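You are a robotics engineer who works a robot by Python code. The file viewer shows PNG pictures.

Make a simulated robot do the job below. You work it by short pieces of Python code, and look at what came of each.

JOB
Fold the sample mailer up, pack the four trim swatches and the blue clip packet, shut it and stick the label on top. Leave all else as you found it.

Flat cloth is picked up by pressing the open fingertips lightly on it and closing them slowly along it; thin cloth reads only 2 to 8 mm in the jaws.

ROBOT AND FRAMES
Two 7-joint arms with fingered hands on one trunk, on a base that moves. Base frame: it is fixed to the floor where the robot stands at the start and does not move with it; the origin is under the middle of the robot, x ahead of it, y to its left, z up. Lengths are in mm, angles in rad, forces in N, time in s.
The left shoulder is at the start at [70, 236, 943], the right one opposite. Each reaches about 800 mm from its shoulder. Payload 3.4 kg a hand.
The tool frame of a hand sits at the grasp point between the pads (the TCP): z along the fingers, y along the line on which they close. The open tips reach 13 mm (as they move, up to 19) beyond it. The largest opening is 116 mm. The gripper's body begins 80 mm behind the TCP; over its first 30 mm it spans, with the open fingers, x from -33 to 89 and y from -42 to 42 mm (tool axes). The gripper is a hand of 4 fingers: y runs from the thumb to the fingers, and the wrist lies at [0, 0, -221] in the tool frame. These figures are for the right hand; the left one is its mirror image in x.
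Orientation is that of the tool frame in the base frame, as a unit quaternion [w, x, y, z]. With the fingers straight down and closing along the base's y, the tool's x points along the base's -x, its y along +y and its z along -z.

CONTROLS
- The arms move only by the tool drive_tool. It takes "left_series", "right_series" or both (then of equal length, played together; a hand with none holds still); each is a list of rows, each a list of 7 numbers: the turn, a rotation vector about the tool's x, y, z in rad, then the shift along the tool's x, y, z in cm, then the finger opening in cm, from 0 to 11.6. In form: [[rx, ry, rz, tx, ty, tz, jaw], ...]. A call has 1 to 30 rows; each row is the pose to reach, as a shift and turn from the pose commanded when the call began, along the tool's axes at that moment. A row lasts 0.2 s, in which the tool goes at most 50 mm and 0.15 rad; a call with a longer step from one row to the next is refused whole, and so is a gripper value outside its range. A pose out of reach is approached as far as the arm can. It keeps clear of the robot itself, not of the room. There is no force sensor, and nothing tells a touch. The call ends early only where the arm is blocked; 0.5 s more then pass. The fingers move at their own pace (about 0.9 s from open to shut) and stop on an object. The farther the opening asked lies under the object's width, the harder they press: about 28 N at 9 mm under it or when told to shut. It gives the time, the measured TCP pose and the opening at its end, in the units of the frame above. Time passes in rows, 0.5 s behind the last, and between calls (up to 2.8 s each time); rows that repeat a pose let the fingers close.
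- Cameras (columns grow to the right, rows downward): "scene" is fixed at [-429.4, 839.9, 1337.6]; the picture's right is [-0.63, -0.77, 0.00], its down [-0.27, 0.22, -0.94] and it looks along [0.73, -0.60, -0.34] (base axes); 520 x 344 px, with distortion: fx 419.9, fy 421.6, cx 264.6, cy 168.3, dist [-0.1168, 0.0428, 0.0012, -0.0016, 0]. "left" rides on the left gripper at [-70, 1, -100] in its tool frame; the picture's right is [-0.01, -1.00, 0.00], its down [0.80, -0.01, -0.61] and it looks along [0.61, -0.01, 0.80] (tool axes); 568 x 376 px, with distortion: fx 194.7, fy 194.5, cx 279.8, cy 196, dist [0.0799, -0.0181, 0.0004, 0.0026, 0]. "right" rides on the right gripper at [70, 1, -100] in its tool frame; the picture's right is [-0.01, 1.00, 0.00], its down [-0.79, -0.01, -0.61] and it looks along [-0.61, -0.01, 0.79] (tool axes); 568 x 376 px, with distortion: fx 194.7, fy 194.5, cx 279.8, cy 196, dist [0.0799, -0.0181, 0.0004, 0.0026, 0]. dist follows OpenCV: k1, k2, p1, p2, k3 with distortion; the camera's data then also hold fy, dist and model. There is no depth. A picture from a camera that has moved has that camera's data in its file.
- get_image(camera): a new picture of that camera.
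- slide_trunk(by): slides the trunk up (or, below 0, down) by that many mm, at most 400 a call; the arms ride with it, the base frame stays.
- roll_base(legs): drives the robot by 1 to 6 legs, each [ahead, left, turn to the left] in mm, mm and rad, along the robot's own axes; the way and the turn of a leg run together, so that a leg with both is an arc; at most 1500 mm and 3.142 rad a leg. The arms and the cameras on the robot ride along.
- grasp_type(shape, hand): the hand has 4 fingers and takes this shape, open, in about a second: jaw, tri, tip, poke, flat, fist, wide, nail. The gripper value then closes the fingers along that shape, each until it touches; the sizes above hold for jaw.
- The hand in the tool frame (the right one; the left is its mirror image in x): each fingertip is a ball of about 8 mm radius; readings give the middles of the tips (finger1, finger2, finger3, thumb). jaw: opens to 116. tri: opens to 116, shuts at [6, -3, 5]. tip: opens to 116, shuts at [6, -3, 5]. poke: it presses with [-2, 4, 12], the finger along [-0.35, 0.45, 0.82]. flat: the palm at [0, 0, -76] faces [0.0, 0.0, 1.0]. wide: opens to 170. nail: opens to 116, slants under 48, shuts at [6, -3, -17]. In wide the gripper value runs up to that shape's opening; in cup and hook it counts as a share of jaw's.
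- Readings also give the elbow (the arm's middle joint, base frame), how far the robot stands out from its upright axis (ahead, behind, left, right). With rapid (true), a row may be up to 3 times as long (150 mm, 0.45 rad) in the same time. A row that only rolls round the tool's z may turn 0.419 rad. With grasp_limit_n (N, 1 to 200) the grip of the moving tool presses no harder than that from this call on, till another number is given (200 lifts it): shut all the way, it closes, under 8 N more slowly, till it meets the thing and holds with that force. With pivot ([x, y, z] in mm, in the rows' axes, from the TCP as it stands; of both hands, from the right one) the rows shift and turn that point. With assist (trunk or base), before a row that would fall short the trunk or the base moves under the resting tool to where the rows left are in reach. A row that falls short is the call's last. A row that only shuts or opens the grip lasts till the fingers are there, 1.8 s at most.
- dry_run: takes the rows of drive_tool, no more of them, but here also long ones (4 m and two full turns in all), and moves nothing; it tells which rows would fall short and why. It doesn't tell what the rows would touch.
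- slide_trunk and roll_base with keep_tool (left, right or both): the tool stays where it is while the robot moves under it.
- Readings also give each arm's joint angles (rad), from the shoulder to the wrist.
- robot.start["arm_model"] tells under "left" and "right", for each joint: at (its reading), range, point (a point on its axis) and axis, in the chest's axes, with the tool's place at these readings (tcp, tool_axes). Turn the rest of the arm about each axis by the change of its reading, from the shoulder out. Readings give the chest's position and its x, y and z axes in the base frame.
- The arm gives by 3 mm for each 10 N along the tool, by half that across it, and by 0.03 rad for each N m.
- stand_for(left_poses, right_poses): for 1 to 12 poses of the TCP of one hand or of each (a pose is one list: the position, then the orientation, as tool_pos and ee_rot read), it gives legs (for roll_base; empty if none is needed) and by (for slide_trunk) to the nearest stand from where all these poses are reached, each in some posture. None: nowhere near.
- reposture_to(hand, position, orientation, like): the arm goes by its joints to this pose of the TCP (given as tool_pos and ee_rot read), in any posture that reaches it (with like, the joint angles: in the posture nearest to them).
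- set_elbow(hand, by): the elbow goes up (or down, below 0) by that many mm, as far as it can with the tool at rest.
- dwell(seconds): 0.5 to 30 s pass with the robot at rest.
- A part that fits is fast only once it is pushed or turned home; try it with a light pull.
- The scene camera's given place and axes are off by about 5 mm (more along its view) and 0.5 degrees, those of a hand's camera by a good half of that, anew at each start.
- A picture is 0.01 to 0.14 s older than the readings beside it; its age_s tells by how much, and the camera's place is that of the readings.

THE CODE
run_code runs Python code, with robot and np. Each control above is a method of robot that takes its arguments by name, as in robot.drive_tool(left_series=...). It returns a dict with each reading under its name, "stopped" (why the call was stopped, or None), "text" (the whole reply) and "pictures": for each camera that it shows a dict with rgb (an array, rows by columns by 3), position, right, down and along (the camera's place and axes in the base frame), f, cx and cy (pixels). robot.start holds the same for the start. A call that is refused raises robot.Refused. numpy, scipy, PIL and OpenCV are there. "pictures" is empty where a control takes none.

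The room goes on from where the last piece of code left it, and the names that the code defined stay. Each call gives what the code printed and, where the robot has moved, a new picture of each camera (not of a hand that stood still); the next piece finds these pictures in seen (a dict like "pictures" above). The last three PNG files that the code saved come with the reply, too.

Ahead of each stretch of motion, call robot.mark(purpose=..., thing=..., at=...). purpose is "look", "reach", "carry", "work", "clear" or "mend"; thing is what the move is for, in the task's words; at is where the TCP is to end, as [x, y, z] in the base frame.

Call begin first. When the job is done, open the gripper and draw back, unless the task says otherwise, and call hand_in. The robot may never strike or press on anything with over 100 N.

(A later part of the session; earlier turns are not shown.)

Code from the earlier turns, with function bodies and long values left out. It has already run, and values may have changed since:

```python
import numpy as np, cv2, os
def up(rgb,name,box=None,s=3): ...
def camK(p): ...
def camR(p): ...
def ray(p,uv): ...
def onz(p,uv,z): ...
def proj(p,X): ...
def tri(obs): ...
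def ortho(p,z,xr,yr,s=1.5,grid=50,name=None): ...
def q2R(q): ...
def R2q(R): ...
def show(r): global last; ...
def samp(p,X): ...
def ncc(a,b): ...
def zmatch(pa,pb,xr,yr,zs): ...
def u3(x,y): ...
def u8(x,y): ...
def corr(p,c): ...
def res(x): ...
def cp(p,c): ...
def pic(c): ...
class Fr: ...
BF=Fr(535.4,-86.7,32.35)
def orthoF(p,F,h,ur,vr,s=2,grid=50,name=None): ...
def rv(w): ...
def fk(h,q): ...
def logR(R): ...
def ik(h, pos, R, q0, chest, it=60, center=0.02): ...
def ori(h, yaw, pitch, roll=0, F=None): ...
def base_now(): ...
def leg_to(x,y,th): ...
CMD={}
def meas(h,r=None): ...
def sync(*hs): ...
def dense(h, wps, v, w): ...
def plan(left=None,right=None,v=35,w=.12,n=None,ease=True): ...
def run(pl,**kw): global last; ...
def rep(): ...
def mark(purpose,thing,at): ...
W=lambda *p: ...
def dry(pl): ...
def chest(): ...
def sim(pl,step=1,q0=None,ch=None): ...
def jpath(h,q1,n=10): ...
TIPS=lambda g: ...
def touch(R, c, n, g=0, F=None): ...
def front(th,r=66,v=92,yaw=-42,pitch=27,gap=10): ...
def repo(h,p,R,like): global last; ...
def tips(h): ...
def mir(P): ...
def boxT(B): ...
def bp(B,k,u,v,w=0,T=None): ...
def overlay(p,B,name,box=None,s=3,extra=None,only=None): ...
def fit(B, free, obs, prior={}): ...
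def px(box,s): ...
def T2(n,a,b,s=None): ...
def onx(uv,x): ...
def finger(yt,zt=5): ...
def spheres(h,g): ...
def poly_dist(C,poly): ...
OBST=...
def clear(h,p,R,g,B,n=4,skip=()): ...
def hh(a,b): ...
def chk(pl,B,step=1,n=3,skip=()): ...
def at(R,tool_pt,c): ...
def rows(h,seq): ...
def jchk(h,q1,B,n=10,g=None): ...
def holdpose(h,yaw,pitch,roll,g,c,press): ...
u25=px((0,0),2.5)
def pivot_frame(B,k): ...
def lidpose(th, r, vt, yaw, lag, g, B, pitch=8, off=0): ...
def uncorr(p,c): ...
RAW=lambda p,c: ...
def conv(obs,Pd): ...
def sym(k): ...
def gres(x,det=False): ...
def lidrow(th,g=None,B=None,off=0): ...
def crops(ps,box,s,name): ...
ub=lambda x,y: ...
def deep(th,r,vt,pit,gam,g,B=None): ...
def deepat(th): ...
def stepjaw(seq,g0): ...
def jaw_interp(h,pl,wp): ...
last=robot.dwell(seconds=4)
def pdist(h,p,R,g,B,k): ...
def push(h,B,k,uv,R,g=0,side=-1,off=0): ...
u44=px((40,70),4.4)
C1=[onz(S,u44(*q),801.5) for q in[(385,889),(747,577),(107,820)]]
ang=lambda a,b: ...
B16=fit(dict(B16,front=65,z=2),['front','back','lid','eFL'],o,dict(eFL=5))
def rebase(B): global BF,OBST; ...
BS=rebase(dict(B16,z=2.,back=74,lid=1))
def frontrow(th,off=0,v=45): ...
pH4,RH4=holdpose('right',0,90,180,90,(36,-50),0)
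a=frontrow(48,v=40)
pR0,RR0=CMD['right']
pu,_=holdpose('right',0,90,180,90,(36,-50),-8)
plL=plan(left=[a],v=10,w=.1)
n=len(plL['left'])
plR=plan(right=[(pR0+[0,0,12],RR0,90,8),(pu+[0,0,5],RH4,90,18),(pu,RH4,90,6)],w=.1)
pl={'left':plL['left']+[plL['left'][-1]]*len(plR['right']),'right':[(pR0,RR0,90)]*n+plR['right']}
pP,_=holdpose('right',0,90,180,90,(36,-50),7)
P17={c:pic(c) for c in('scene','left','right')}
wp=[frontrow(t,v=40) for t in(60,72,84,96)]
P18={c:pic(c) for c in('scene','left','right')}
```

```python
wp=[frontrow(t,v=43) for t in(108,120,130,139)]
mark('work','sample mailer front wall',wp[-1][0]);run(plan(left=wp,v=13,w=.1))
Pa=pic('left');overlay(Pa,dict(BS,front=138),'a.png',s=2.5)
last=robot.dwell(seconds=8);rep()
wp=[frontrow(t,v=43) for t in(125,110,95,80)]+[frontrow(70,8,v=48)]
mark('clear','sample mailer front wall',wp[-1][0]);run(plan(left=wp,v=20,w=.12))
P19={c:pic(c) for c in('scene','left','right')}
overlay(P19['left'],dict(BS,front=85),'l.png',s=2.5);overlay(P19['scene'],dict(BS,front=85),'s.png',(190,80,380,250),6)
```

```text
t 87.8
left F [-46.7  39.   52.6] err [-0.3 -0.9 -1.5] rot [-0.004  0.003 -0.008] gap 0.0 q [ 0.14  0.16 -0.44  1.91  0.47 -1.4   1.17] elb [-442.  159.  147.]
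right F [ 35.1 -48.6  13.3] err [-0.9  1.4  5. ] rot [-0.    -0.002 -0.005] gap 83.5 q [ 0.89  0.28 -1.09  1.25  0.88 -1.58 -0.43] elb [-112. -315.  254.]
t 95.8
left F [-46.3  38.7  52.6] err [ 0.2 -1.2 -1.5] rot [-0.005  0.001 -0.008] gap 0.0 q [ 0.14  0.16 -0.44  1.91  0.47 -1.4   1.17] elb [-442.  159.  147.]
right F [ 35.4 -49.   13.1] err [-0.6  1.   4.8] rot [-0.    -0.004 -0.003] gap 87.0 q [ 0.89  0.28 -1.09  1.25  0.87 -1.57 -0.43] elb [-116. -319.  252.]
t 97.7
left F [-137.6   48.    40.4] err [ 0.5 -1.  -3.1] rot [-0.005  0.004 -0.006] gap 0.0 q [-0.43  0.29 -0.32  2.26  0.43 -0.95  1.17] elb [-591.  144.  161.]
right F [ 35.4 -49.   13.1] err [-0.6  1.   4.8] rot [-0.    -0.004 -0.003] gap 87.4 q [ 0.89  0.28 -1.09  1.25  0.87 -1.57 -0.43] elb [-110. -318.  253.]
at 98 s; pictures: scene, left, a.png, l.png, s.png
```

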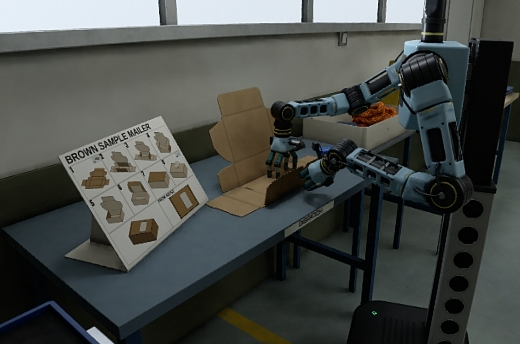

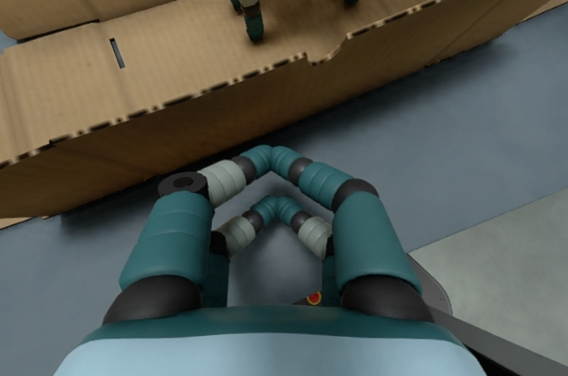

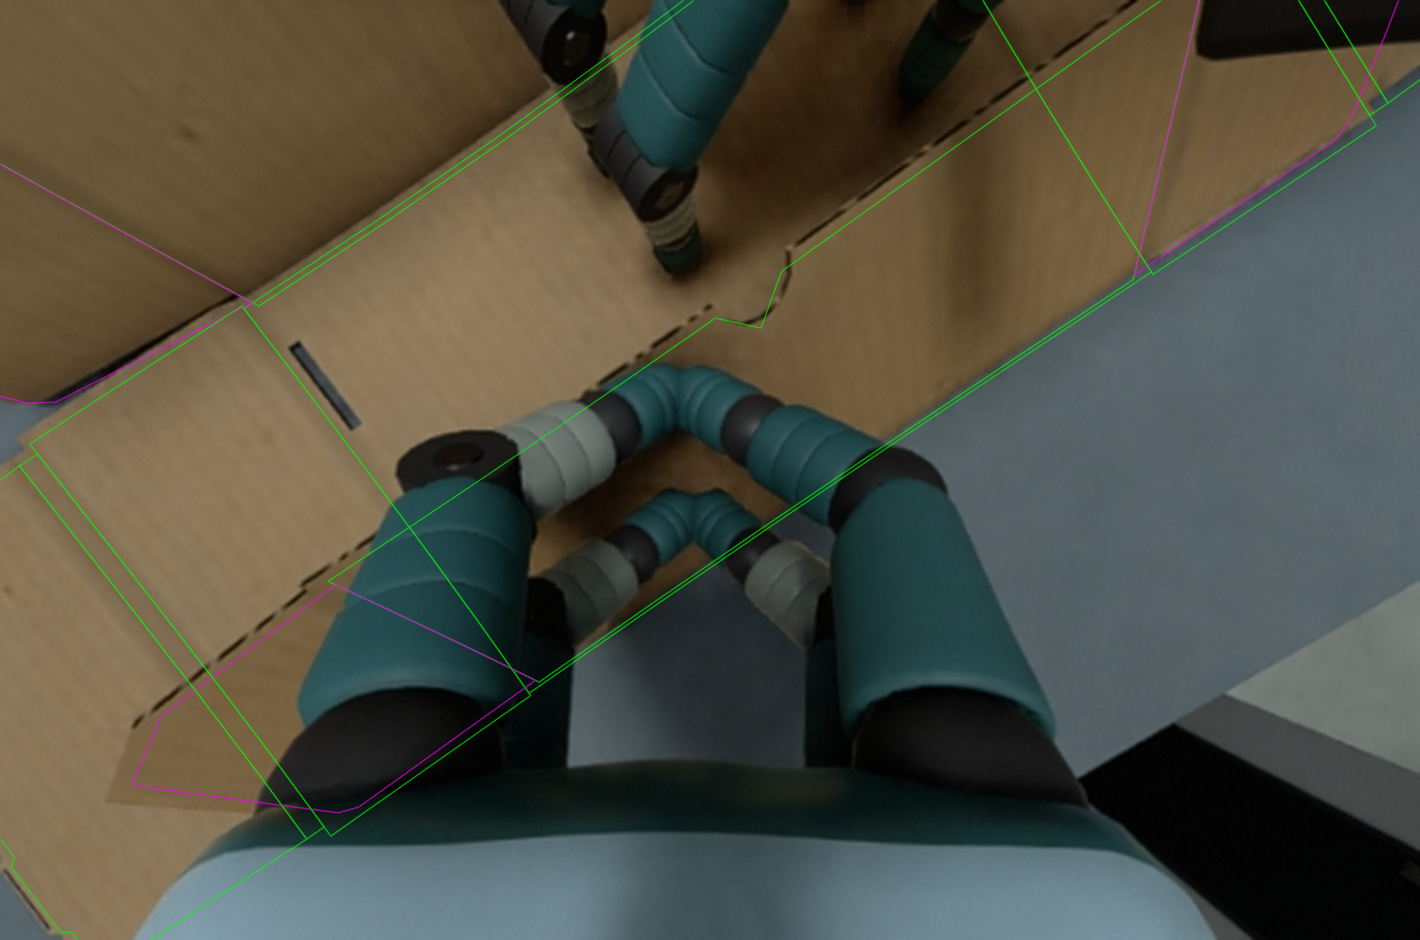

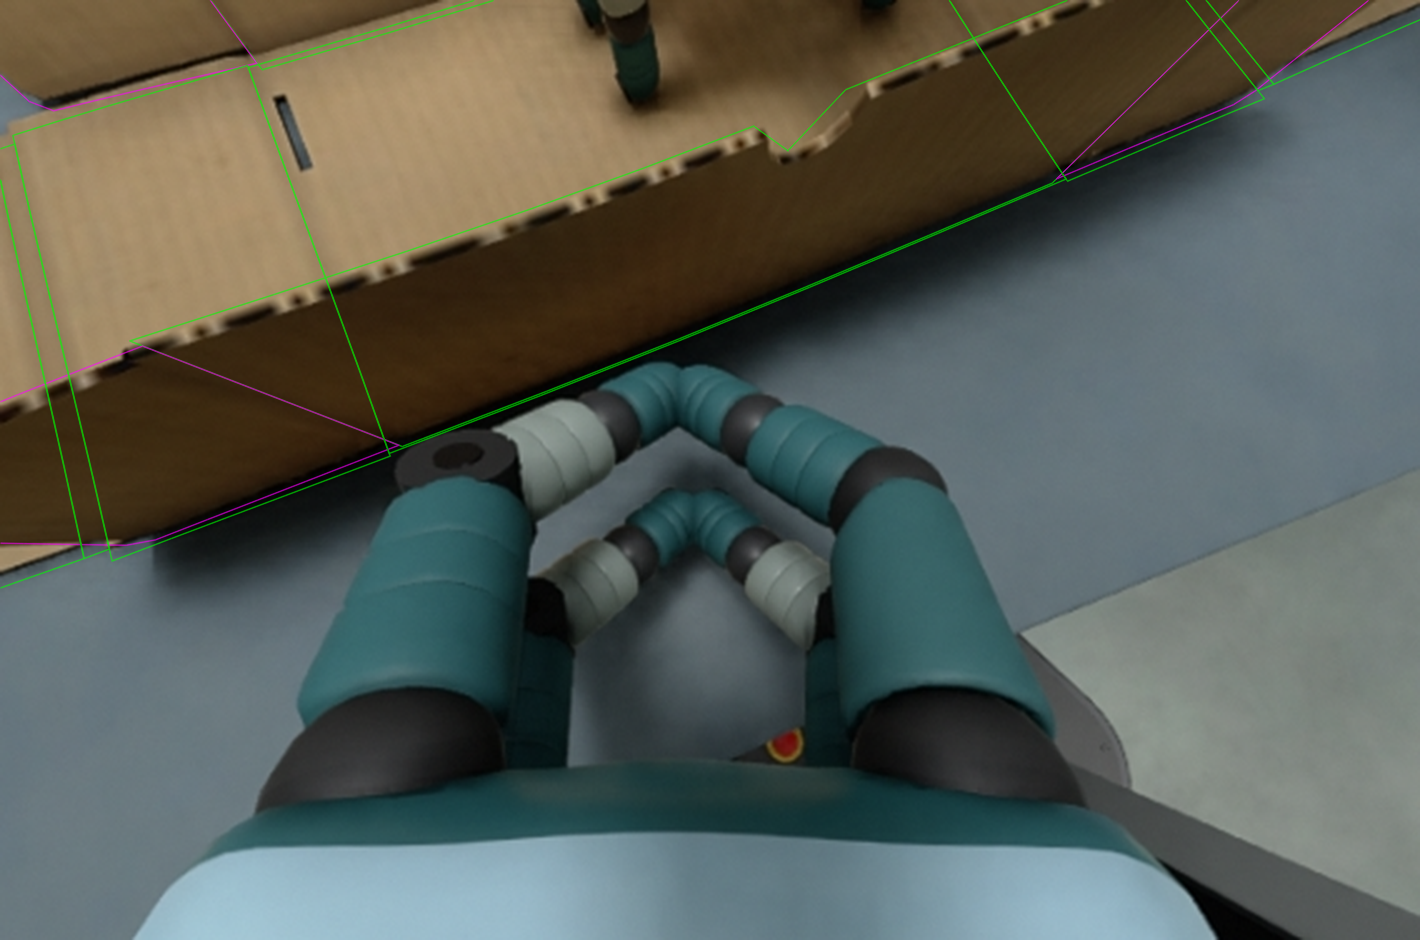

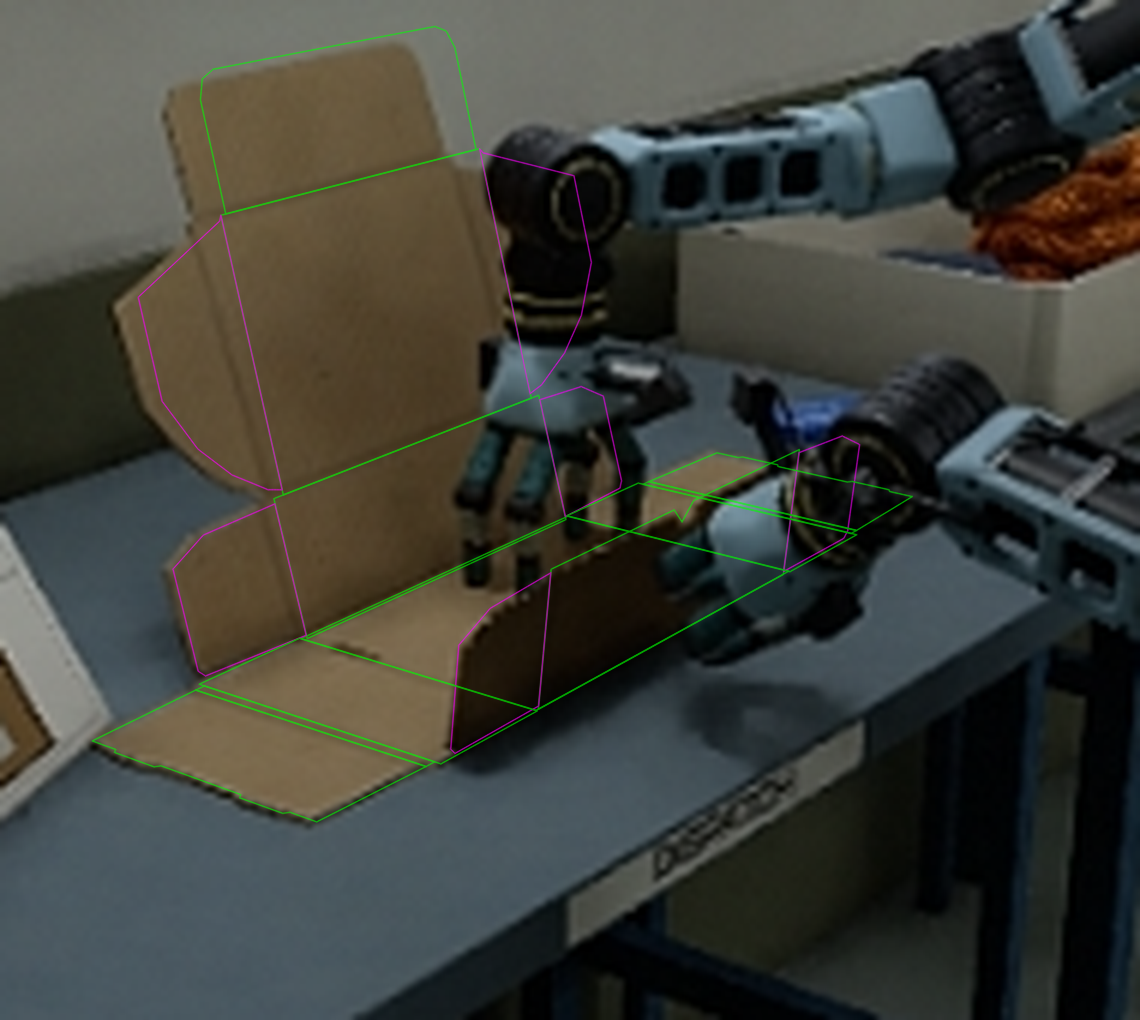

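```python
TF=Fr(351.6,0,11.11)
BS.update(front=85,back=68,lid=2)
sync('left')
wL=[(W(-175,130,85),ori('left',-33,38),0),(W(-215,270,140),ori('left',-45,32),0),(W(-224,345,160),ori('left',-51,30),0)]
plL=plan(left=wL,v=40);chk(plL,BS,2,1);ok=dry(plL)
Ft=Fr(*TF.w([47,-75,0])[:2],11.11);print(Ft.o)
pR0,RR0=CMD['right'];pl_=BF.l(pR0);Rl_=BF.R.T@RR0
p1=pR0+[0,0,1.8];p2=Ft.w(pl_)+[0,0,1.8];R2=Ft.R@Rl_
plR=plan(right=[(p1,RR0,90,2),(p1+(p2-p1)*.04,RR0,90,4),(p1+(p2-p1)*.96,R2,90,13),(p2,R2,90,4)],w=.05);ok&=dry(plR)
if ok:
    mark('clear','sample mailer front wall',wL[-1][0]);run(plL)
    mark('carry','sample mailer, to the table edge',p2);run(plR)
    P20={c:pic(c) for c in('scene','left','right')}
    d=BF.l(Ft.o);Bt=dict(BS,x=d[0],y=d[1],rz=Ft.a-BF.a)
    overlay(P20['left'],Bt,'l.png',s=2.5);overlay(P20['right'],Bt,'r.png',s=2.5);overlay(P20['scene'],Bt,'s.png',(190,80,420,260),6)
```

```text
l 0 [-145.   63.   49.] [(24, 'table', 'tipb+')] hands 120
l 2 [-173.  123.   82.] [(56, 'table', 'tipb+')] hands 177
l 4 [-195.  188.  110.] [(84, 'table', 'tipb+')] hands 243
l 6 [-212.  256.  136.] [(109, 'table', 'tipb+')] hands 313
l 8 [-223.  327.  156.] [(129, 'table', 'tipb+')] hands 381
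l 9 [-224.  345.  160.] [(134, 'table', 'tipb+')] hands 397
rows 10 every row is in reach
[412.1711676  -64.53784669 802.        ]
rows 19 every row is in reach
t 100.8
left F [-224.7  343.7  160.3] err [-0.7 -1.3  0.3] rot [-0.002  0.001  0.003] gap 0.0 q [-0.37  0.94  0.5   1.66  2.03 -1.49  0.15] elb [-591.  313.  262.]
right F [ 35.4 -48.4  13. ] err [-0.6  1.6  4.7] rot [ 0.002 -0.004 -0.003] gap 87.4 q [ 0.89  0.28 -1.09  1.25  0.88 -1.57 -0.43] elb [-113. -318.  256.]
t 105.0
left F [-223.2  345.4  159.8] err [ 0.8  0.4 -0.2] rot [-0.002  0.003 -0.   ] gap 0.0 q [-0.37  0.94  0.5   1.66  2.03 -1.49  0.15] elb [-592.  314.  259.]
right F [-139.2   -4.7   13.7] err [1.5 1.5 3.6] rot [ 0.001 -0.008 -0.002] gap 89.6 q [ 0.7   0.22 -1.24  1.71  0.74 -1.73  0.07] elb [-152. -309.  208.]
at 105 s; pictures: scene, right, left, l.png, r.png, s.png
```

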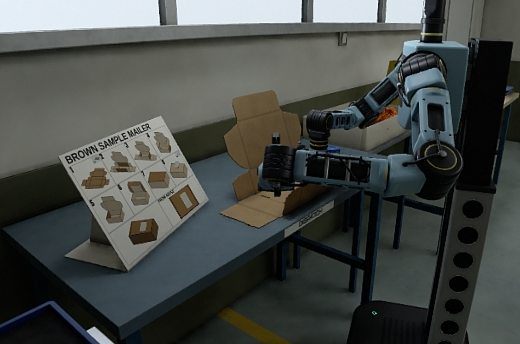

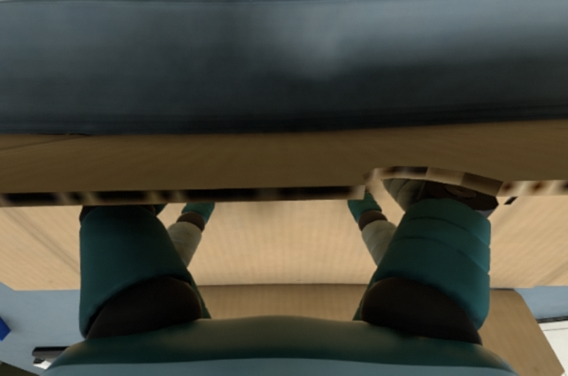

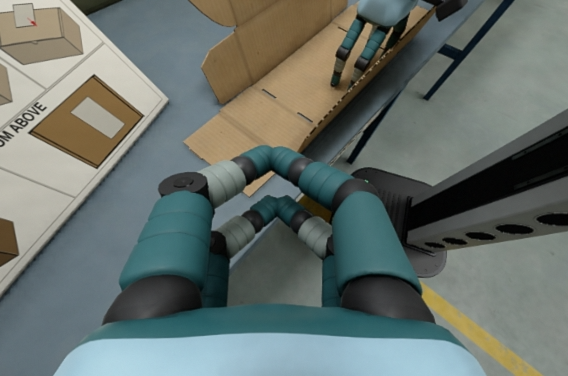

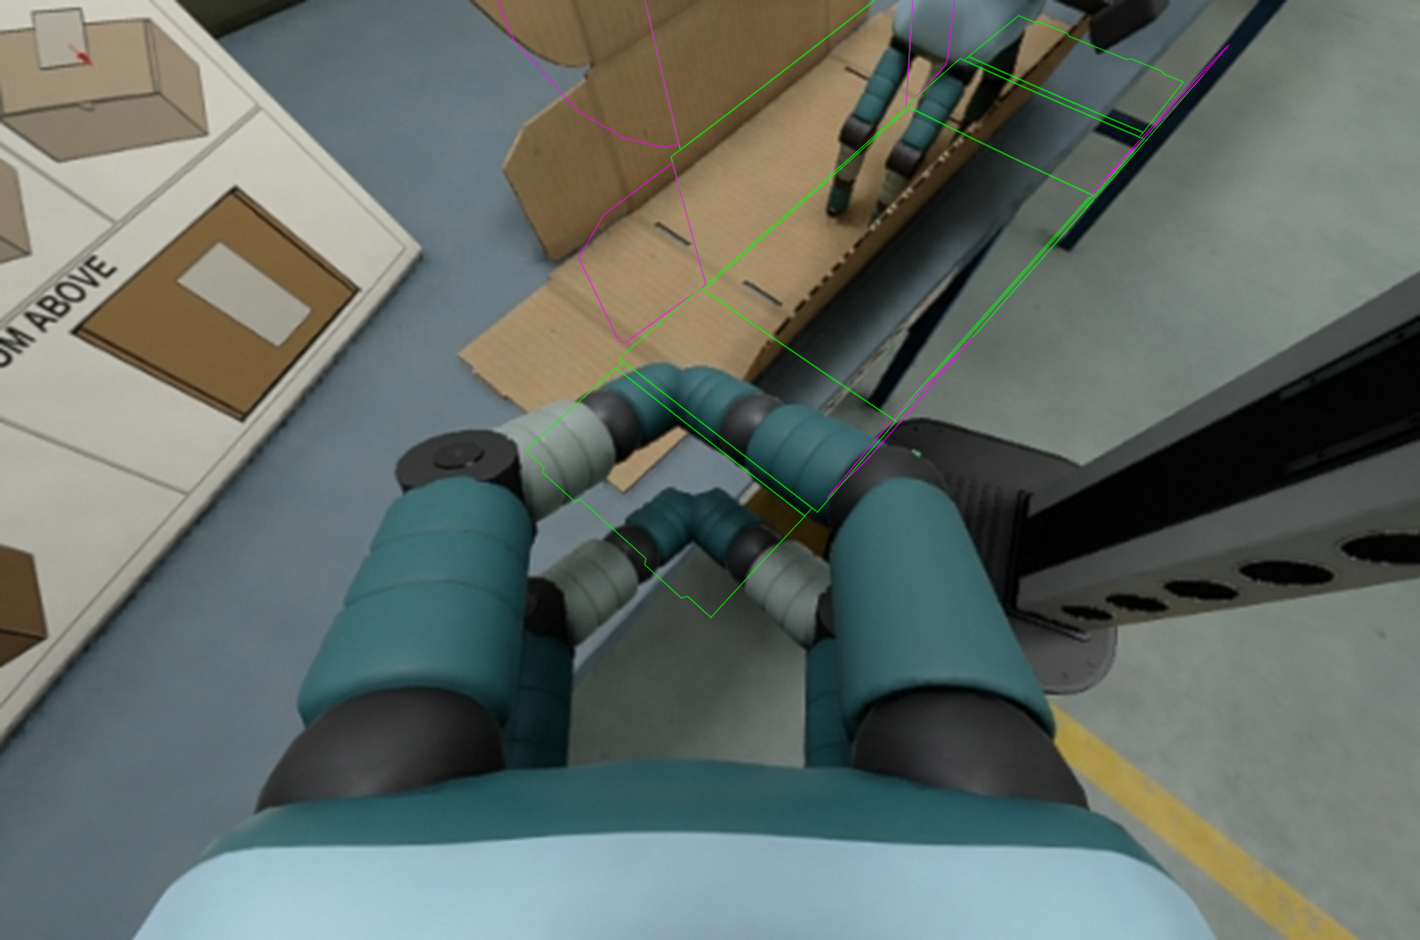

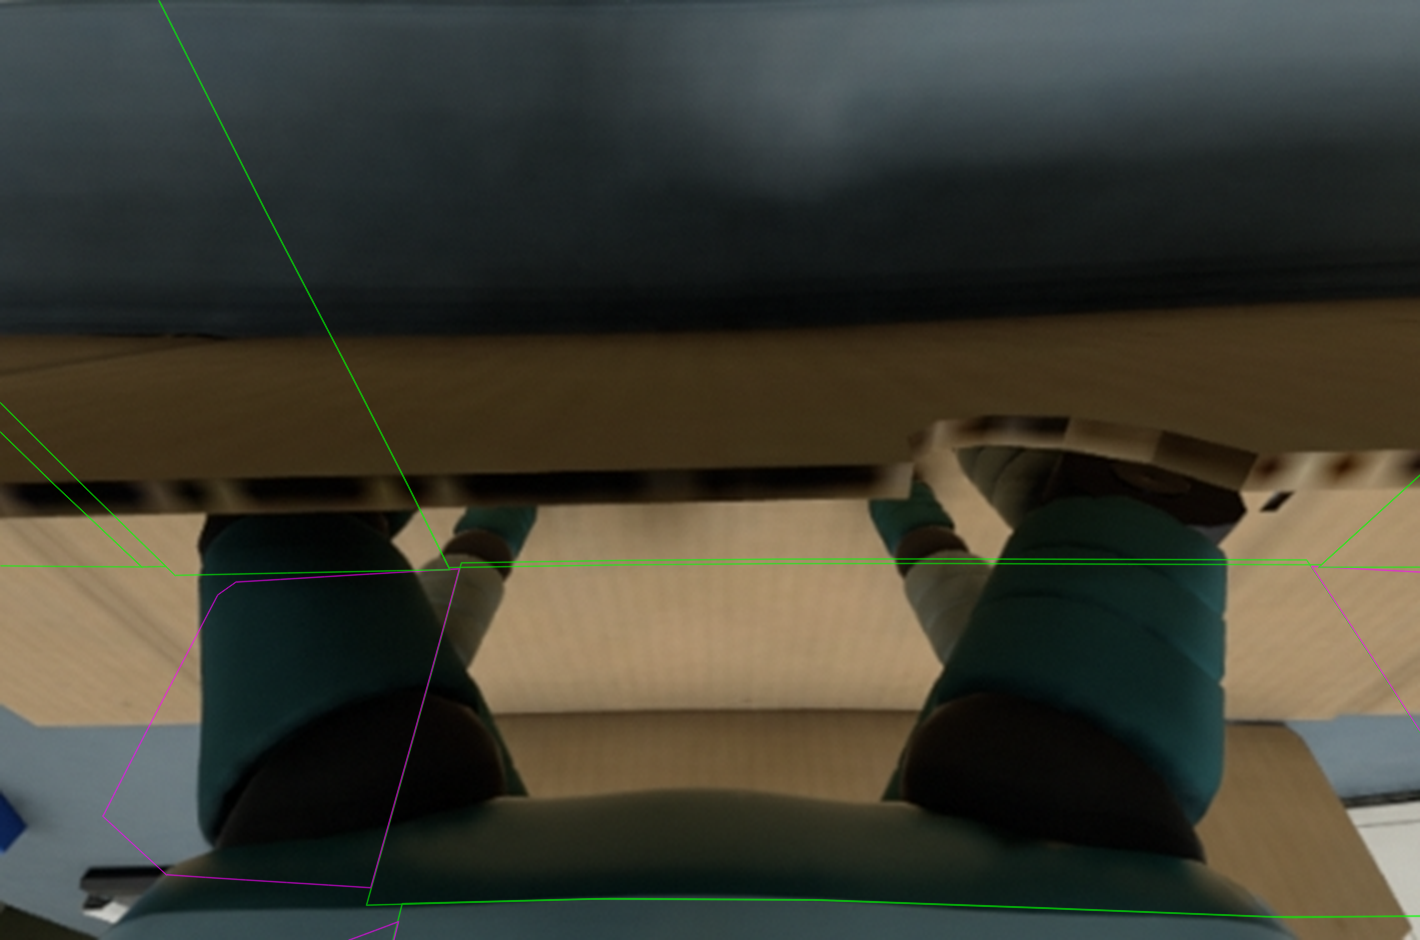

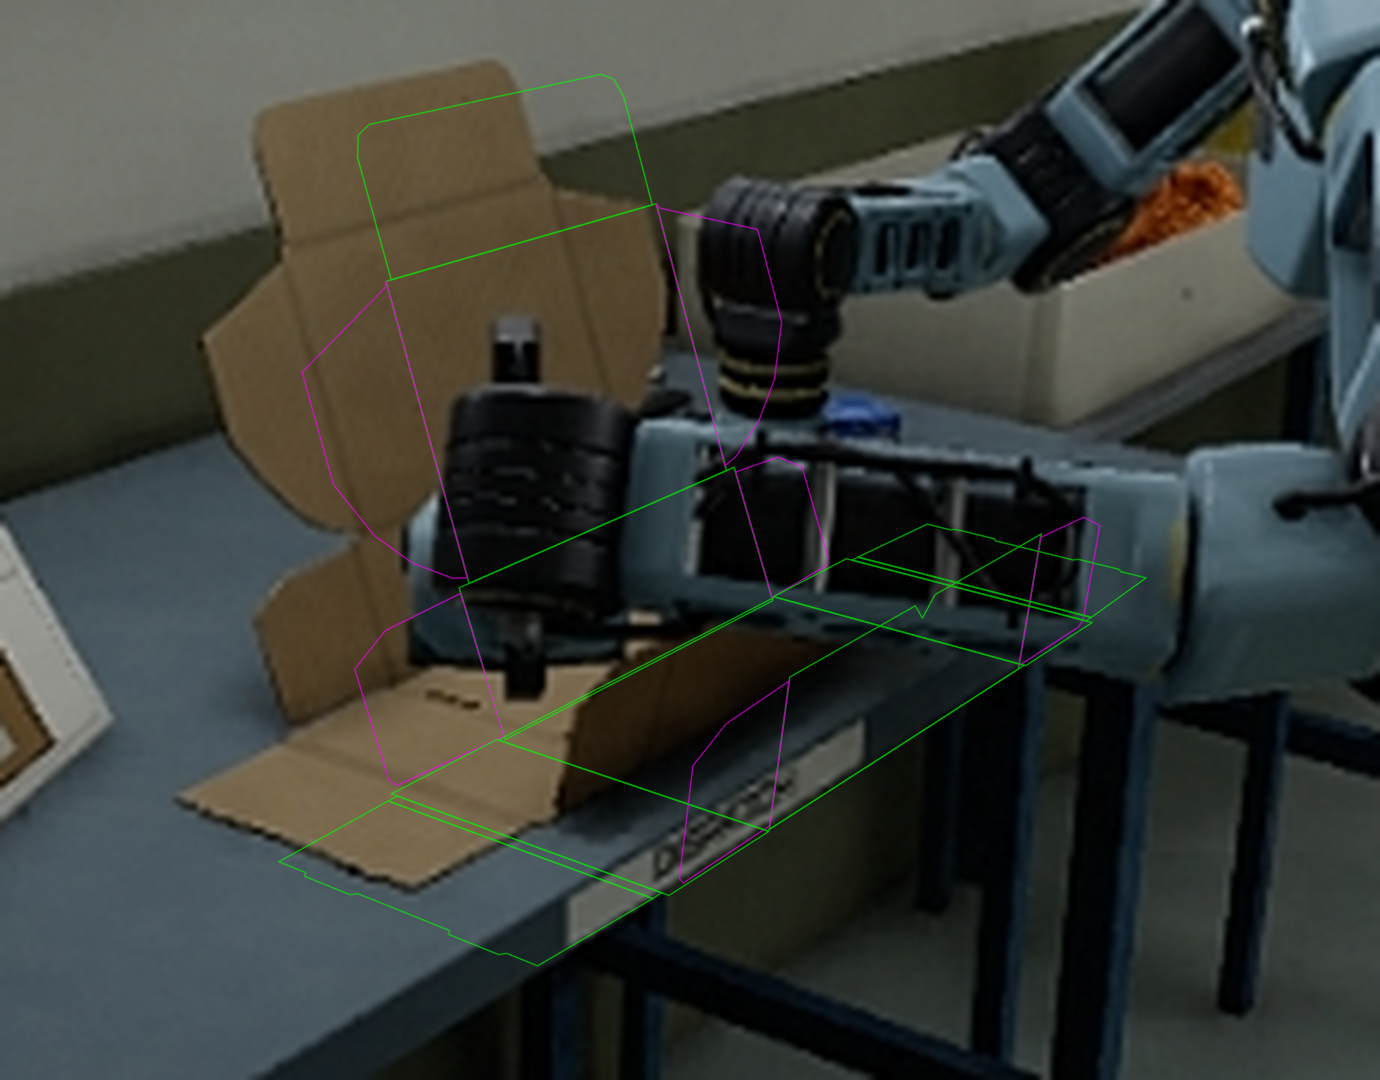

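```python
Ll=P20['left'];Rr=P20['right'];S=P20['scene'];u6=px((190,80),6)
o=[(Ll,('base',60,124.5),u25(657,224)),(Ll,('base',27,124.5),u25(689,244)),(Ll,('base',-27,124.5),u25(745,283)),(Ll,('base',-60,124.5),u25(780,305)),(Ll,('inL',76,302),u25(458,354)),(Ll,('inL',-76,302),u25(624,492)),(Ll,('base',60,-124.5),u25(847,69)),(Ll,('eBL',147,205),u25(502,169)),(Ll,('lid',167,119),u25(590,65)),(Rr,('front',-163,-11),u25(912,497)),(Rr,('front',-163,11),u25(1243,489)),(S,('tuck',399,110),u6(259,112)),(S,('tuck',399,-110),u6(503,62))]
B20=fit(dict(BS,x=-80,y=20),['x','y','rz','front','back','lid','eBL'],o)
print(TF.l(BF.w([B20['x'],B20['y'],0])),BF.a+B20['rz'],clear('right',*meas('right'),90,B20,3))
```

```text
{'x': -85.8, 'y': 23.6, 'rz': -1.2, 'front': 76.9, 'back': 65.2, 'lid': 5.8, 'eBL': -3.3} res [0.2 0.6 0.3 0.8 0.4 0.9 1.2 0.  0.5 6.1 1.8 0.8 0.5]
[136.89819693 -93.399657     0.        ] 11.827725688673974 [(-2, 'base', 'tipc-'), (1, 'table', 'tipc-'), (2, 'front', 'tipc-')]
at 105 s; pictures: none, as the robot has not moved
```

```python
BS=rebase(B20)
pR0,RR0=CMD['right'];d=TF.R@np.array([-90,0,0.])
p1=pR0+[0,0,6.5];p2=p1+d
Bt=dict(BS,x=(d@BF.R)[0],y=(d@BF.R)[1]);ph,_=holdpose('right',0,90,180,90,(Bt['x']+30,Bt['y']-50),-16)
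plR=plan(right=[(p1,RR0,90,4),(p1+d*.06,RR0,90,5),(p1+d*.94,RR0,90,13),(p2,RR0,90,5)],w=.05)
mark('carry','sample mailer, to the table edge',p2);run(plR)
mark('reach','sample mailer base, to hold it down',ph);run(plan(right=[(ph,RR0,90)],v=25))
P21={c:pic(c) for c in('scene','left','right')}
overlay(P21['left'],Bt,'l.png',s=2.5);overlay(P21['right'],Bt,'r.png',s=2.5)
```

```text
frame [503.9 -65.3 802. ] 11.8
t 107.9
left F [-143.9  319.3  159.8] err [ 0.9  0.8 -0.2] rot [-0.002  0.003 -0.   ] gap 0.0 q [-0.37  0.94  0.5   1.66  2.03 -1.49  0.15] elb [-512.  280.  259.]
right F [-144.5  -28.6   15.6] err [-0.2  1.2 -1. ] rot [-0.002 -0.002 -0.004] gap 91.2 q [ 0.61  0.16 -1.35  1.87  0.64 -1.81  0.27] elb [ -85. -327.  186.]
t 109.3
left F [-144.1  319.2  159.7] err [ 0.7  0.8 -0.3] rot [-0.002  0.003 -0.   ] gap 0.0 q [-0.37  0.94  0.5   1.66  2.03 -1.49  0.15] elb [-512.  280.  259.]
right F [-60.5 -47.9  31.5] err [-0.5  0.9  0.2] rot [-0.002 -0.002 -0.004] gap 91.3 q [ 0.69  0.28 -1.22  1.83  0.75 -1.79  0.1 ] elb [ -58. -351.  208.]
at 109 s; pictures: scene, right, l.png, r.png
```

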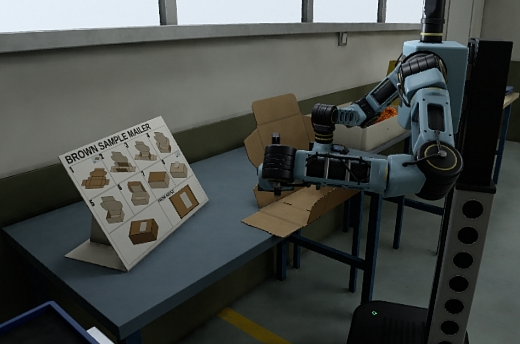

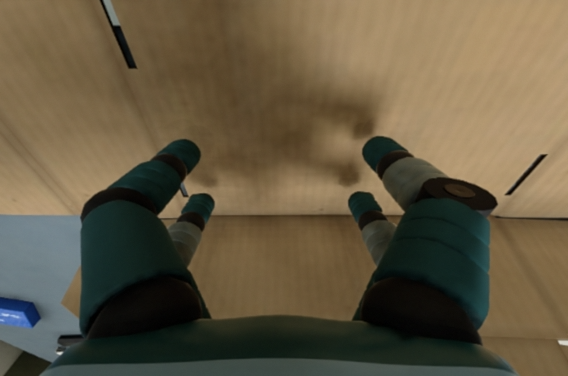

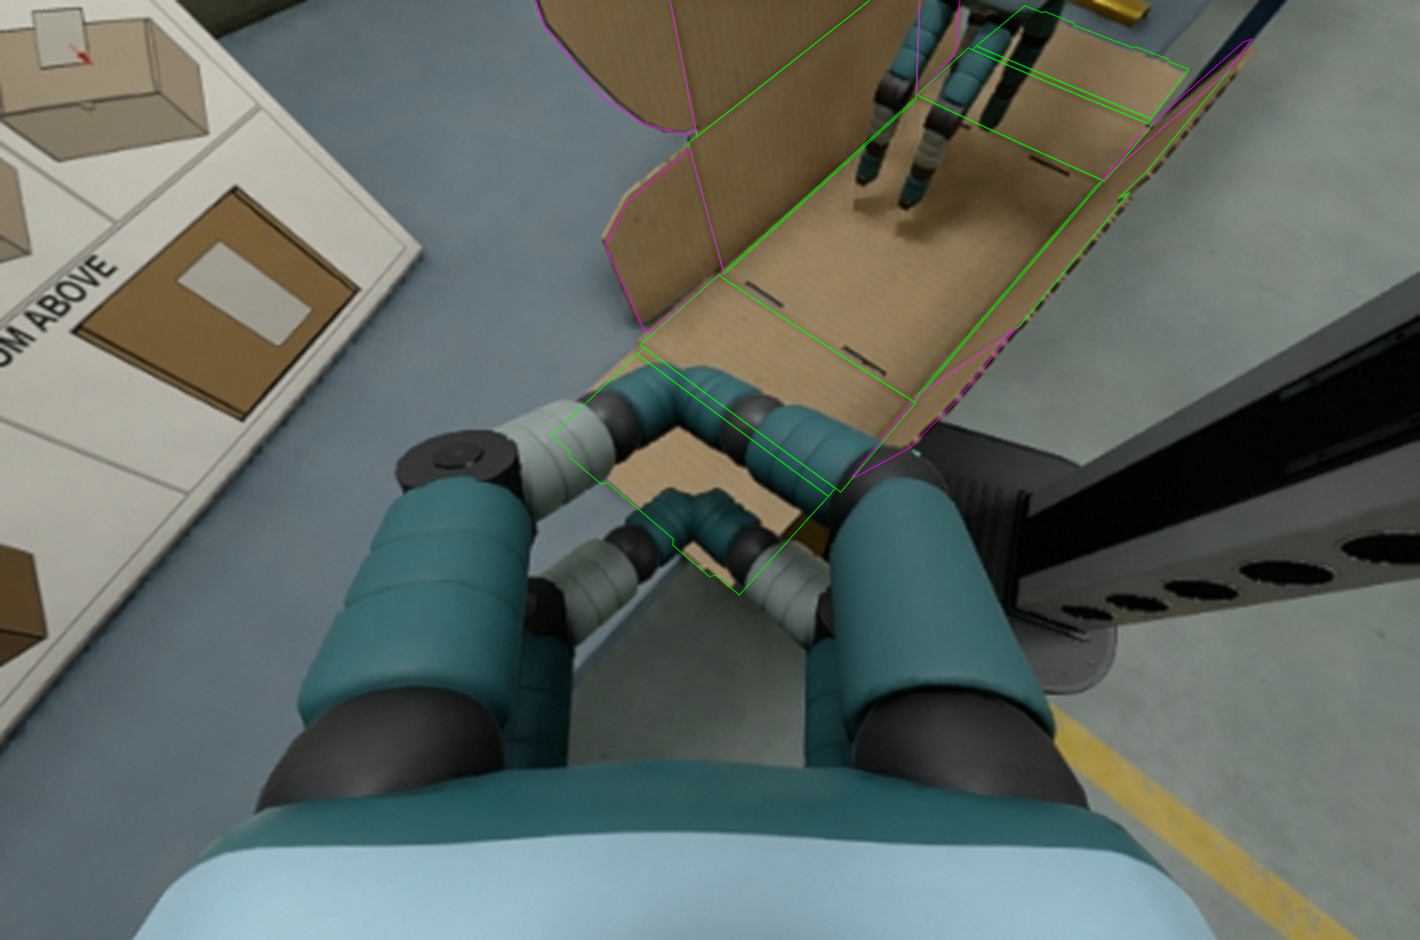

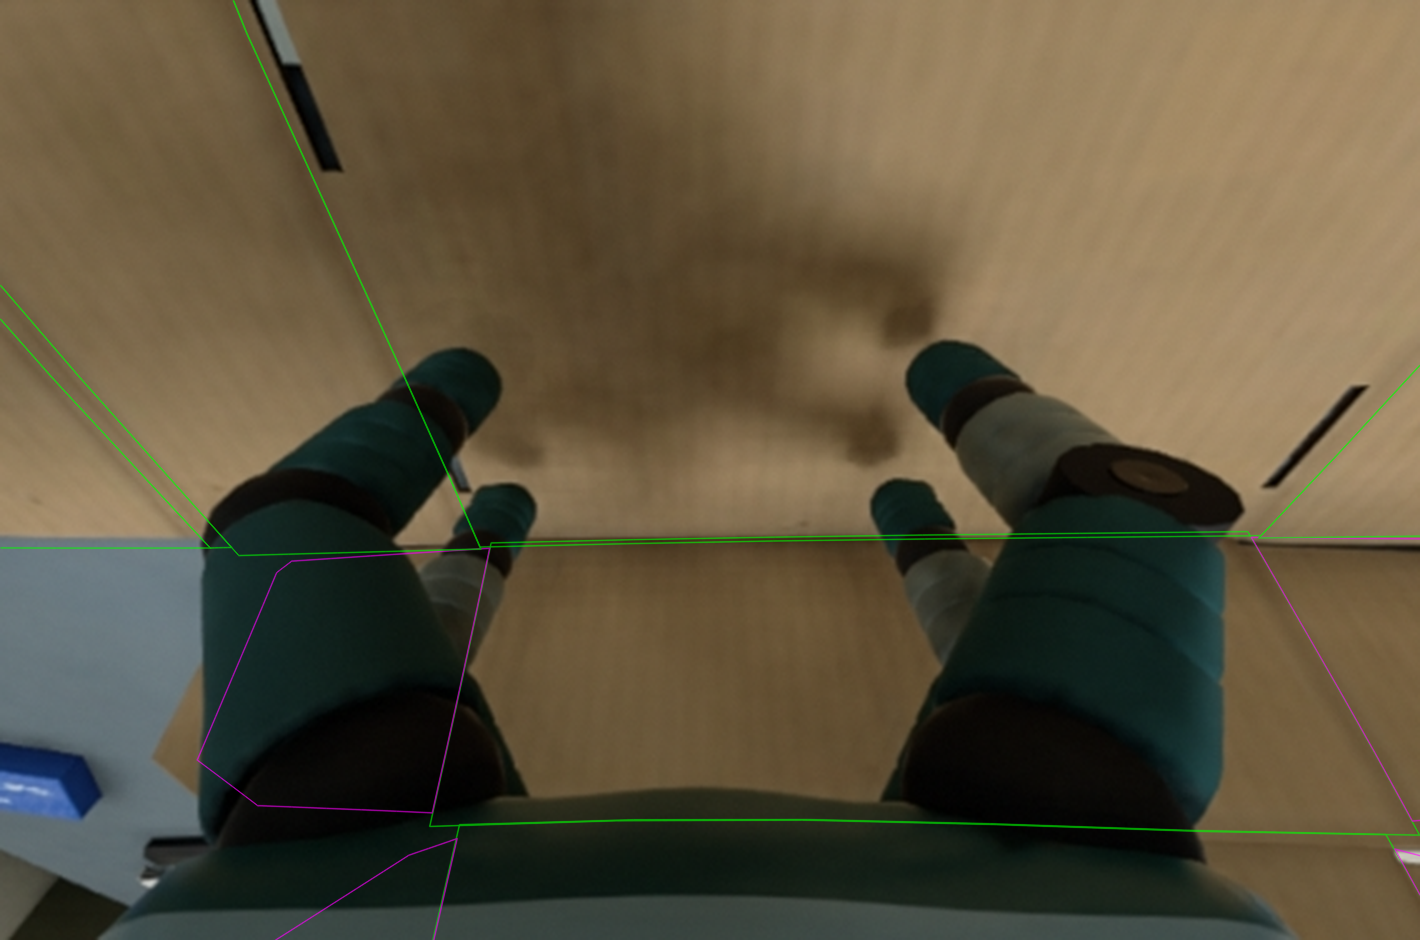

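```python
Ll=P21['left'];Rr=P21['right']
o=[(Ll,('base',60,124.5),u25(747,283)),(Ll,('base',27,124.5),u25(781,306)),(Ll,('base',-27,124.5),u25(843,348)),(Ll,('base',-60,124.5),u25(885,374)),(Ll,('base',-27,-124.5),u25(1030,157)),(Ll,('base',-60,-124.5),u25(1068,174)),(Rr,('base',-27,-124.5),u25(332,170)),(Rr,('base',27,124.5),u25(1359,386)),(Rr,('base',60,124.5),u25(1270,487)),(Rr,('base',60,-124.5),u25(464,490)),(Ll,('eBL',147,205),u25(601,240)),(Ll,('lid',167,119),u25(694,132)),(Rr,('eBR',147,-205),u25(152,758))]
B21=fit(Bt,['x','y','z','rz','back','eBL','eBR'],o,dict(z=1));BS=rebase(dict(B21,z=2.));print(TF.l(BF.o))
t=BF.w([-445,0,0]);L=leg_to(t[0],t[1],np.radians(BF.a));print(t,L)
mark('reach','sample mailer ears',W(-40,380,160))
last=robot.roll_base(legs=[L],keep_tool='right');print(last['stopped'],last['robot x, y, heading']);sync();rep()
```

```text
{'x': -90.0, 'y': -0.8, 'z': 1.3, 'rz': -0.9, 'back': 62.9, 'eBL': -4.6, 'eBR': 1.0} res [0.6 1.3 1.5 1.1 1.7 2.3 1.3 0.4 0.4 1.8 0.8 2.  0.4]
frame [416.  -84.5 802. ] 10.9
[ 46.87172228 -95.3508934    0.        ]
[ -21.03342958 -168.53100754  802.        ] [-114.66523025910195, 202.70298315217215, -0.36609900304723664]
None [-23.6, -164.4, 0.189]
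t 114.9
left F [-48.7 377.  159.7] err [0. 0. 0.] rot [0. 0. 0.] gap 0.0 q [-0.38  0.94  0.5   1.66  2.03 -1.49  0.15] elb [-408.  468.  261.]
right F [ 30.8 -49.   29.8] err [0. 0. 0.] rot [0. 0. 0.] gap 91.3 q [ 0.89  0.3  -1.16  1.44  0.91 -1.64 -0.58] elb [-161. -289.  254.]
at 115 s; pictures: scene, left
```

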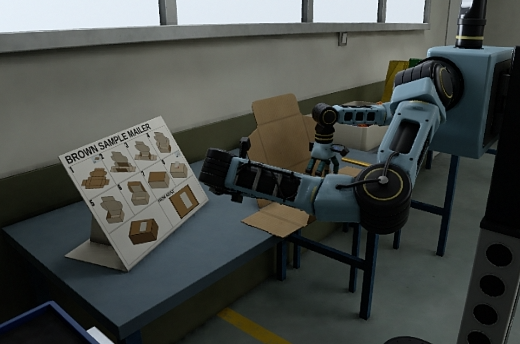

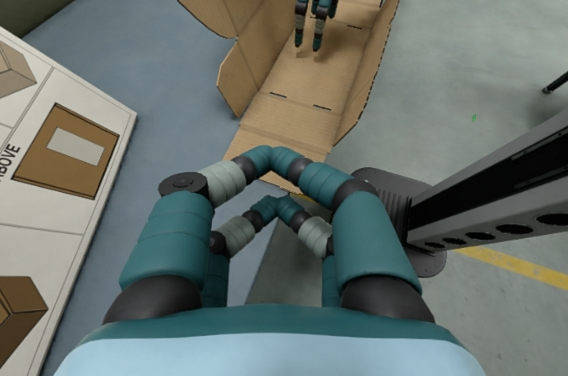

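```python
# card as an obstacle (leaning plate), from the scene picture
S=pic('scene');cb0,cb1=C1[0],C1[1];e=(cb1-cb0)/np.linalg.norm(cb1-cb0);nrm=np.array([-e[1],e[0],0])
d=ray(S,u44(537,200))[0];t=((cb1-S['position'])@e)/(d@e);top=S['position']+d*t;print('card top',top.round(),(top-cb1)@nrm)
CARD=dict(o=cb0,e=e,L=np.linalg.norm(cb1-cb0),up=(top-cb1)/np.linalg.norm(top-cb1),H=np.linalg.norm(top-cb1))
clear0=clear
def clear(h,p,R,g,B,n=4,skip=()):
    out=clear0(h,p,R,g,B,99,skip);C,r,nm=spheres(h,g);X=C@R.T+p-CARD['o']
    q=np.outer(np.clip(X@CARD['e'],0,CARD['L']),CARD['e'])+np.outer(np.clip(X@CARD['up'],0,CARD['H']),CARD['up']);d=np.linalg.norm(X-q,axis=1)-r;i=d.argmin()
    return sorted(out+[(round(d[i]),'card',nm[i])])[:n]
def earrow(h,back,phi,g,yaw,pitch=18,s=48,wm=46,wall=90,du=0,off=0,roll=0):
    # h's pair of tips nearest the box's middle pushes the ear's outer face; yaw: 90 = straight from the side, less = from the front
    sg=1 if h=='left' else -1;f=1 if back else -1;R=ori(h,-sg*yaw,pitch,roll);Rl=BF.R.T@R;t=np.radians(phi)
    n=np.array([f*np.cos(t),sg*np.sin(t),0]);c=np.array([f*83.3,sg*127,wm])+s*np.array([-f*np.sin(t),sg*np.cos(t),0])+(9.3+off)*n+[du,0,0]
    T=TIPS(g)@Rl.T;i=(T[:,0]*f).argsort()[:2];T=T[i];m=T.mean(0);m=m+n*((T@n).min()-m@n)
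    return BF.w(c-m),R,g
seq=[(0,10,68,52,56),(0,20,70,25,52),(0,36,72,5,50),(25,52,76,0,50),(50,66,80,0,50),(75,72,80,0,48),(100,72,80,0,48),(120,58,80,0,48),(132,45,80,0,48),(141,36,80,0,48)]
ch=chest()-[0,0,80,0];q=last['left_joint angles']
for phi,g,yaw,du,s in seq:
    a=earrow('left',1,phi,g,yaw,du=du,s=s);q,e_,a_,Pj=ik('left',a[0],a[1],q,ch)
    bk=90-du*.55 if du else 88
    print(phi,BF.l(a[0]).round(),round(bk),clear('left',*a,dict(BS,back=bk,eBL=phi),5),q.round(1),round(e_))
```

```text
card top [ 738.  297. 1064.] 150.15339149607016
0 [157. 192.  48.] 61 [(-2, 'eBL', 'midb-'), (20, 'table', 'tipb+'), (30, 'dustL', 'disc-'), (32, 'sideL', 'knub-'), (33, 'topL', 'knub-')] [ 0.5  0.5 -0.2  1.1  1.7 -1.3  0.1] 0
0 [135. 190.  48.] 76 [(-8, 'eBL', 'midb-'), (20, 'table', 'tipb+'), (26, 'sideL', 'midb-'), (27, 'topL', 'knub-'), (28, 'inL', 'knub-')] [ 0.5  0.5 -0.2  1.2  1.7 -1.3  0.2] 0
0 [123. 190.  48.] 87 [(-9, 'eBL', 'disb-'), (20, 'table', 'tipb+'), (22, 'sideL', 'disb-'), (26, 'topL', 'midb-'), (28, 'inL', 'knub-')] [ 0.4  0.5 -0.2  1.2  1.7 -1.3  0.2] 0
25 [103. 190.  48.] 88 [(-6, 'eBL', 'disc-'), (18, 'sideL', 'tipb-'), (20, 'table', 'tipb+'), (26, 'topL', 'midb-'), (28, 'inL', 'midb-')] [ 0.4  0.5 -0.2  1.2  1.8 -1.4  0.1] 0
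50 [ 93. 181.  48.] 88 [(-1, 'eBL', 'tipc-'), (18, 'sideL', 'tipb-'), (20, 'table', 'tipb+'), (27, 'topL', 'midb-'), (29, 'inL', 'knub-')] [ 0.4  0.5 -0.2  1.2  1.8 -1.4  0.1] 0
75 [ 83. 166.  48.] 88 [(0, 'eBL', 'tipc-'), (18, 'sideL', 'tipb-'), (20, 'table', 'tipb+'), (26, 'dustL', 'cam'), (30, 'base', 'tipb-')] [ 0.4  0.5 -0.2  1.3  1.8 -1.4  0.1] 0
100 [ 76. 146.  48.] 88 [(0, 'eBL', 'tipc-'), (10, 'dustL', 'cam'), (18, 'sideL', 'tipb-'), (19, 'base', 'tipb-'), (20, 'table', 'tipb+')] [ 0.4  0.5 -0.2  1.4  1.8 -1.3  0.2] 0
120 [ 70. 127.  48.] 88 [(0, 'eBL', 'tipc-'), (4, 'dustL', 'cam'), (15, 'back', 'tipc+'), (18, 'base', 'tipb-'), (20, 'sideL', 'tipb-')] [ 0.3  0.5 -0.3  1.4  1.8 -1.3  0.2] 0
132 [ 67. 115.  48.] 88 [(1, 'eBL', 'tipc-'), (5, 'back', 'tipb+'), (5, 'dustL', 'cam'), (14, 'lid', 'disc+'), (18, 'base', 'tipb-')] [ 0.3  0.5 -0.3  1.5  1.8 -1.3  0.2] 0
141 [ 67. 108.  48.] 88 [(0, 'back', 'tipb+'), (1, 'eBL', 'tipc-'), (5, 'dustL', 'cam'), (10, 'lid', 'disc+'), (18, 'base', 'tipb-')] [ 0.3  0.5 -0.3  1.5  1.7 -1.3  0.2] 0
at 115 s; pictures: none, as the robot has not moved
```

```python
mark('reach','sample mailer ears',CMD['left'][0])
last=robot.slide_trunk(by=-80,keep_tool='both');print(last['stopped']);sync()
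pP,RP=holdpose('right',0,90,180,116,(14,-52),7)
seq=[(0,0,68,62,56),(0,16,70,25,52),(0,32,72,3,50),(25,48,76,0,50),(50,62,80,0,50),(75,72,80,0,48)]
E=[earrow('left',1,phi,g,yaw,du=du,s=s,wm=41) for phi,g,yaw,du,s in seq]
R0=E[0][1]
wA=[(W(70,300,95),ori('left',-68,22),0),(W(160,245,50),R0,0),E[0]+(22,)]
pl=plan(left=wA,right=[(pP+[0,0,15],RP,116,8),(pP,RP,116,4)],v=35);chk({'left':pl['left']},BS,1,2)
if dry(pl):
    mark('reach','sample mailer back left ear',E[0][0]);run(pl);sync('left')
    pl=plan(left=E[1:],v=14,w=.1);jaw_interp('left',pl,E[1:])
    mark('work','sample mailer back left ear',E[-1][0]);run(pl)
    P22={c:pic(c) for c in('scene','left','right')}
    overlay(P22['left'],dict(BS,back=85,eBL=75),'l.png',s=2.5);overlay(P22['right'],dict(BS,back=85,eBL=75),'r.png',s=2.5)
```

```text
None
l 0 [-37. 369. 153.] [(126, 'table', 'tipb+'), (139, 'inL', 'tipb-')] hands 338
l 1 [-12. 352. 139.] [(112, 'table', 'tipb+'), (120, 'inL', 'tipb-')] hands 316
l 2 [ 13. 336. 126.] [(99, 'table', 'tipb+'), (102, 'inL', 'tipb-')] hands 297
l 3 [ 38. 320. 112.] [(84, 'inL', 'tipb-'), (85, 'table', 'tipb+')] hands 280
l 4 [ 63. 304.  99.] [(69, 'inL', 'tipb-'), (72, 'table', 'tipb-')] hands 262
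l 5 [ 91. 289.  85.] [(55, 'inL', 'tipb-'), (57, 'table', 'tipb+')] hands 248
l 6 [122. 273.  69.] [(42, 'table', 'tipb+'), (48, 'inL', 'midb-')] hands 238
l 7 [149. 257.  56.] [(29, 'table', 'tipb+'), (41, 'inL', 'knub-')] hands 232
l 8 [161. 242.  49.] [(22, 'table', 'tipb+'), (36, 'eBL', 'disc-')] hands 224
l 9 [164. 224.  45.] [(18, 'table', 'tipb+'), (22, 'eBL', 'midc-')] hands 209
l 10 [164. 202.  43.] [(8, 'eBL', 'knuc-'), (16, 'table', 'tipb+')] hands 190
l 11 [162. 190.  43.] [(-2, 'eBL', 'knub-'), (15, 'table', 'tipb+')] hands 179
rows 12 every row is in reach
t 119.9
left F [162.5 189.3  42.4] err [ 0.  -1.1 -0.1] rot [0.001 0.    0.002] gap 0.0 q [ 0.58  0.52 -0.32  1.06  1.84 -1.21  0.1 ] elb [-223.  366.  142.]
right F [ 13.1 -51.7  12.1] err [-0.9  0.3  3.8] rot [ 0.002 -0.004 -0.002] gap 115.1 q [ 0.94  0.36 -1.1   1.64  0.98 -1.79 -0.5 ] elb [-154. -306.  179.]
t 122.2
left F [ 83.3 169.5  43. ] err [0.1 3.7 0.5] rot [-0.006  0.002 -0.006] gap 75.1 q [ 0.43  0.61 -0.33  1.29  1.92 -1.32  0.09] elb [-257.  388.  132.]
right F [ 12.6 -52.2  11.4] err [-1.4 -0.2  3.1] rot [ 0.006 -0.001  0.01 ] gap 116.0 q [ 0.93  0.36 -1.09  1.64  0.98 -1.78 -0.51] elb [-155. -305.  182.]
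at 122 s; pictures: scene, right, left, l.png, r.png
```

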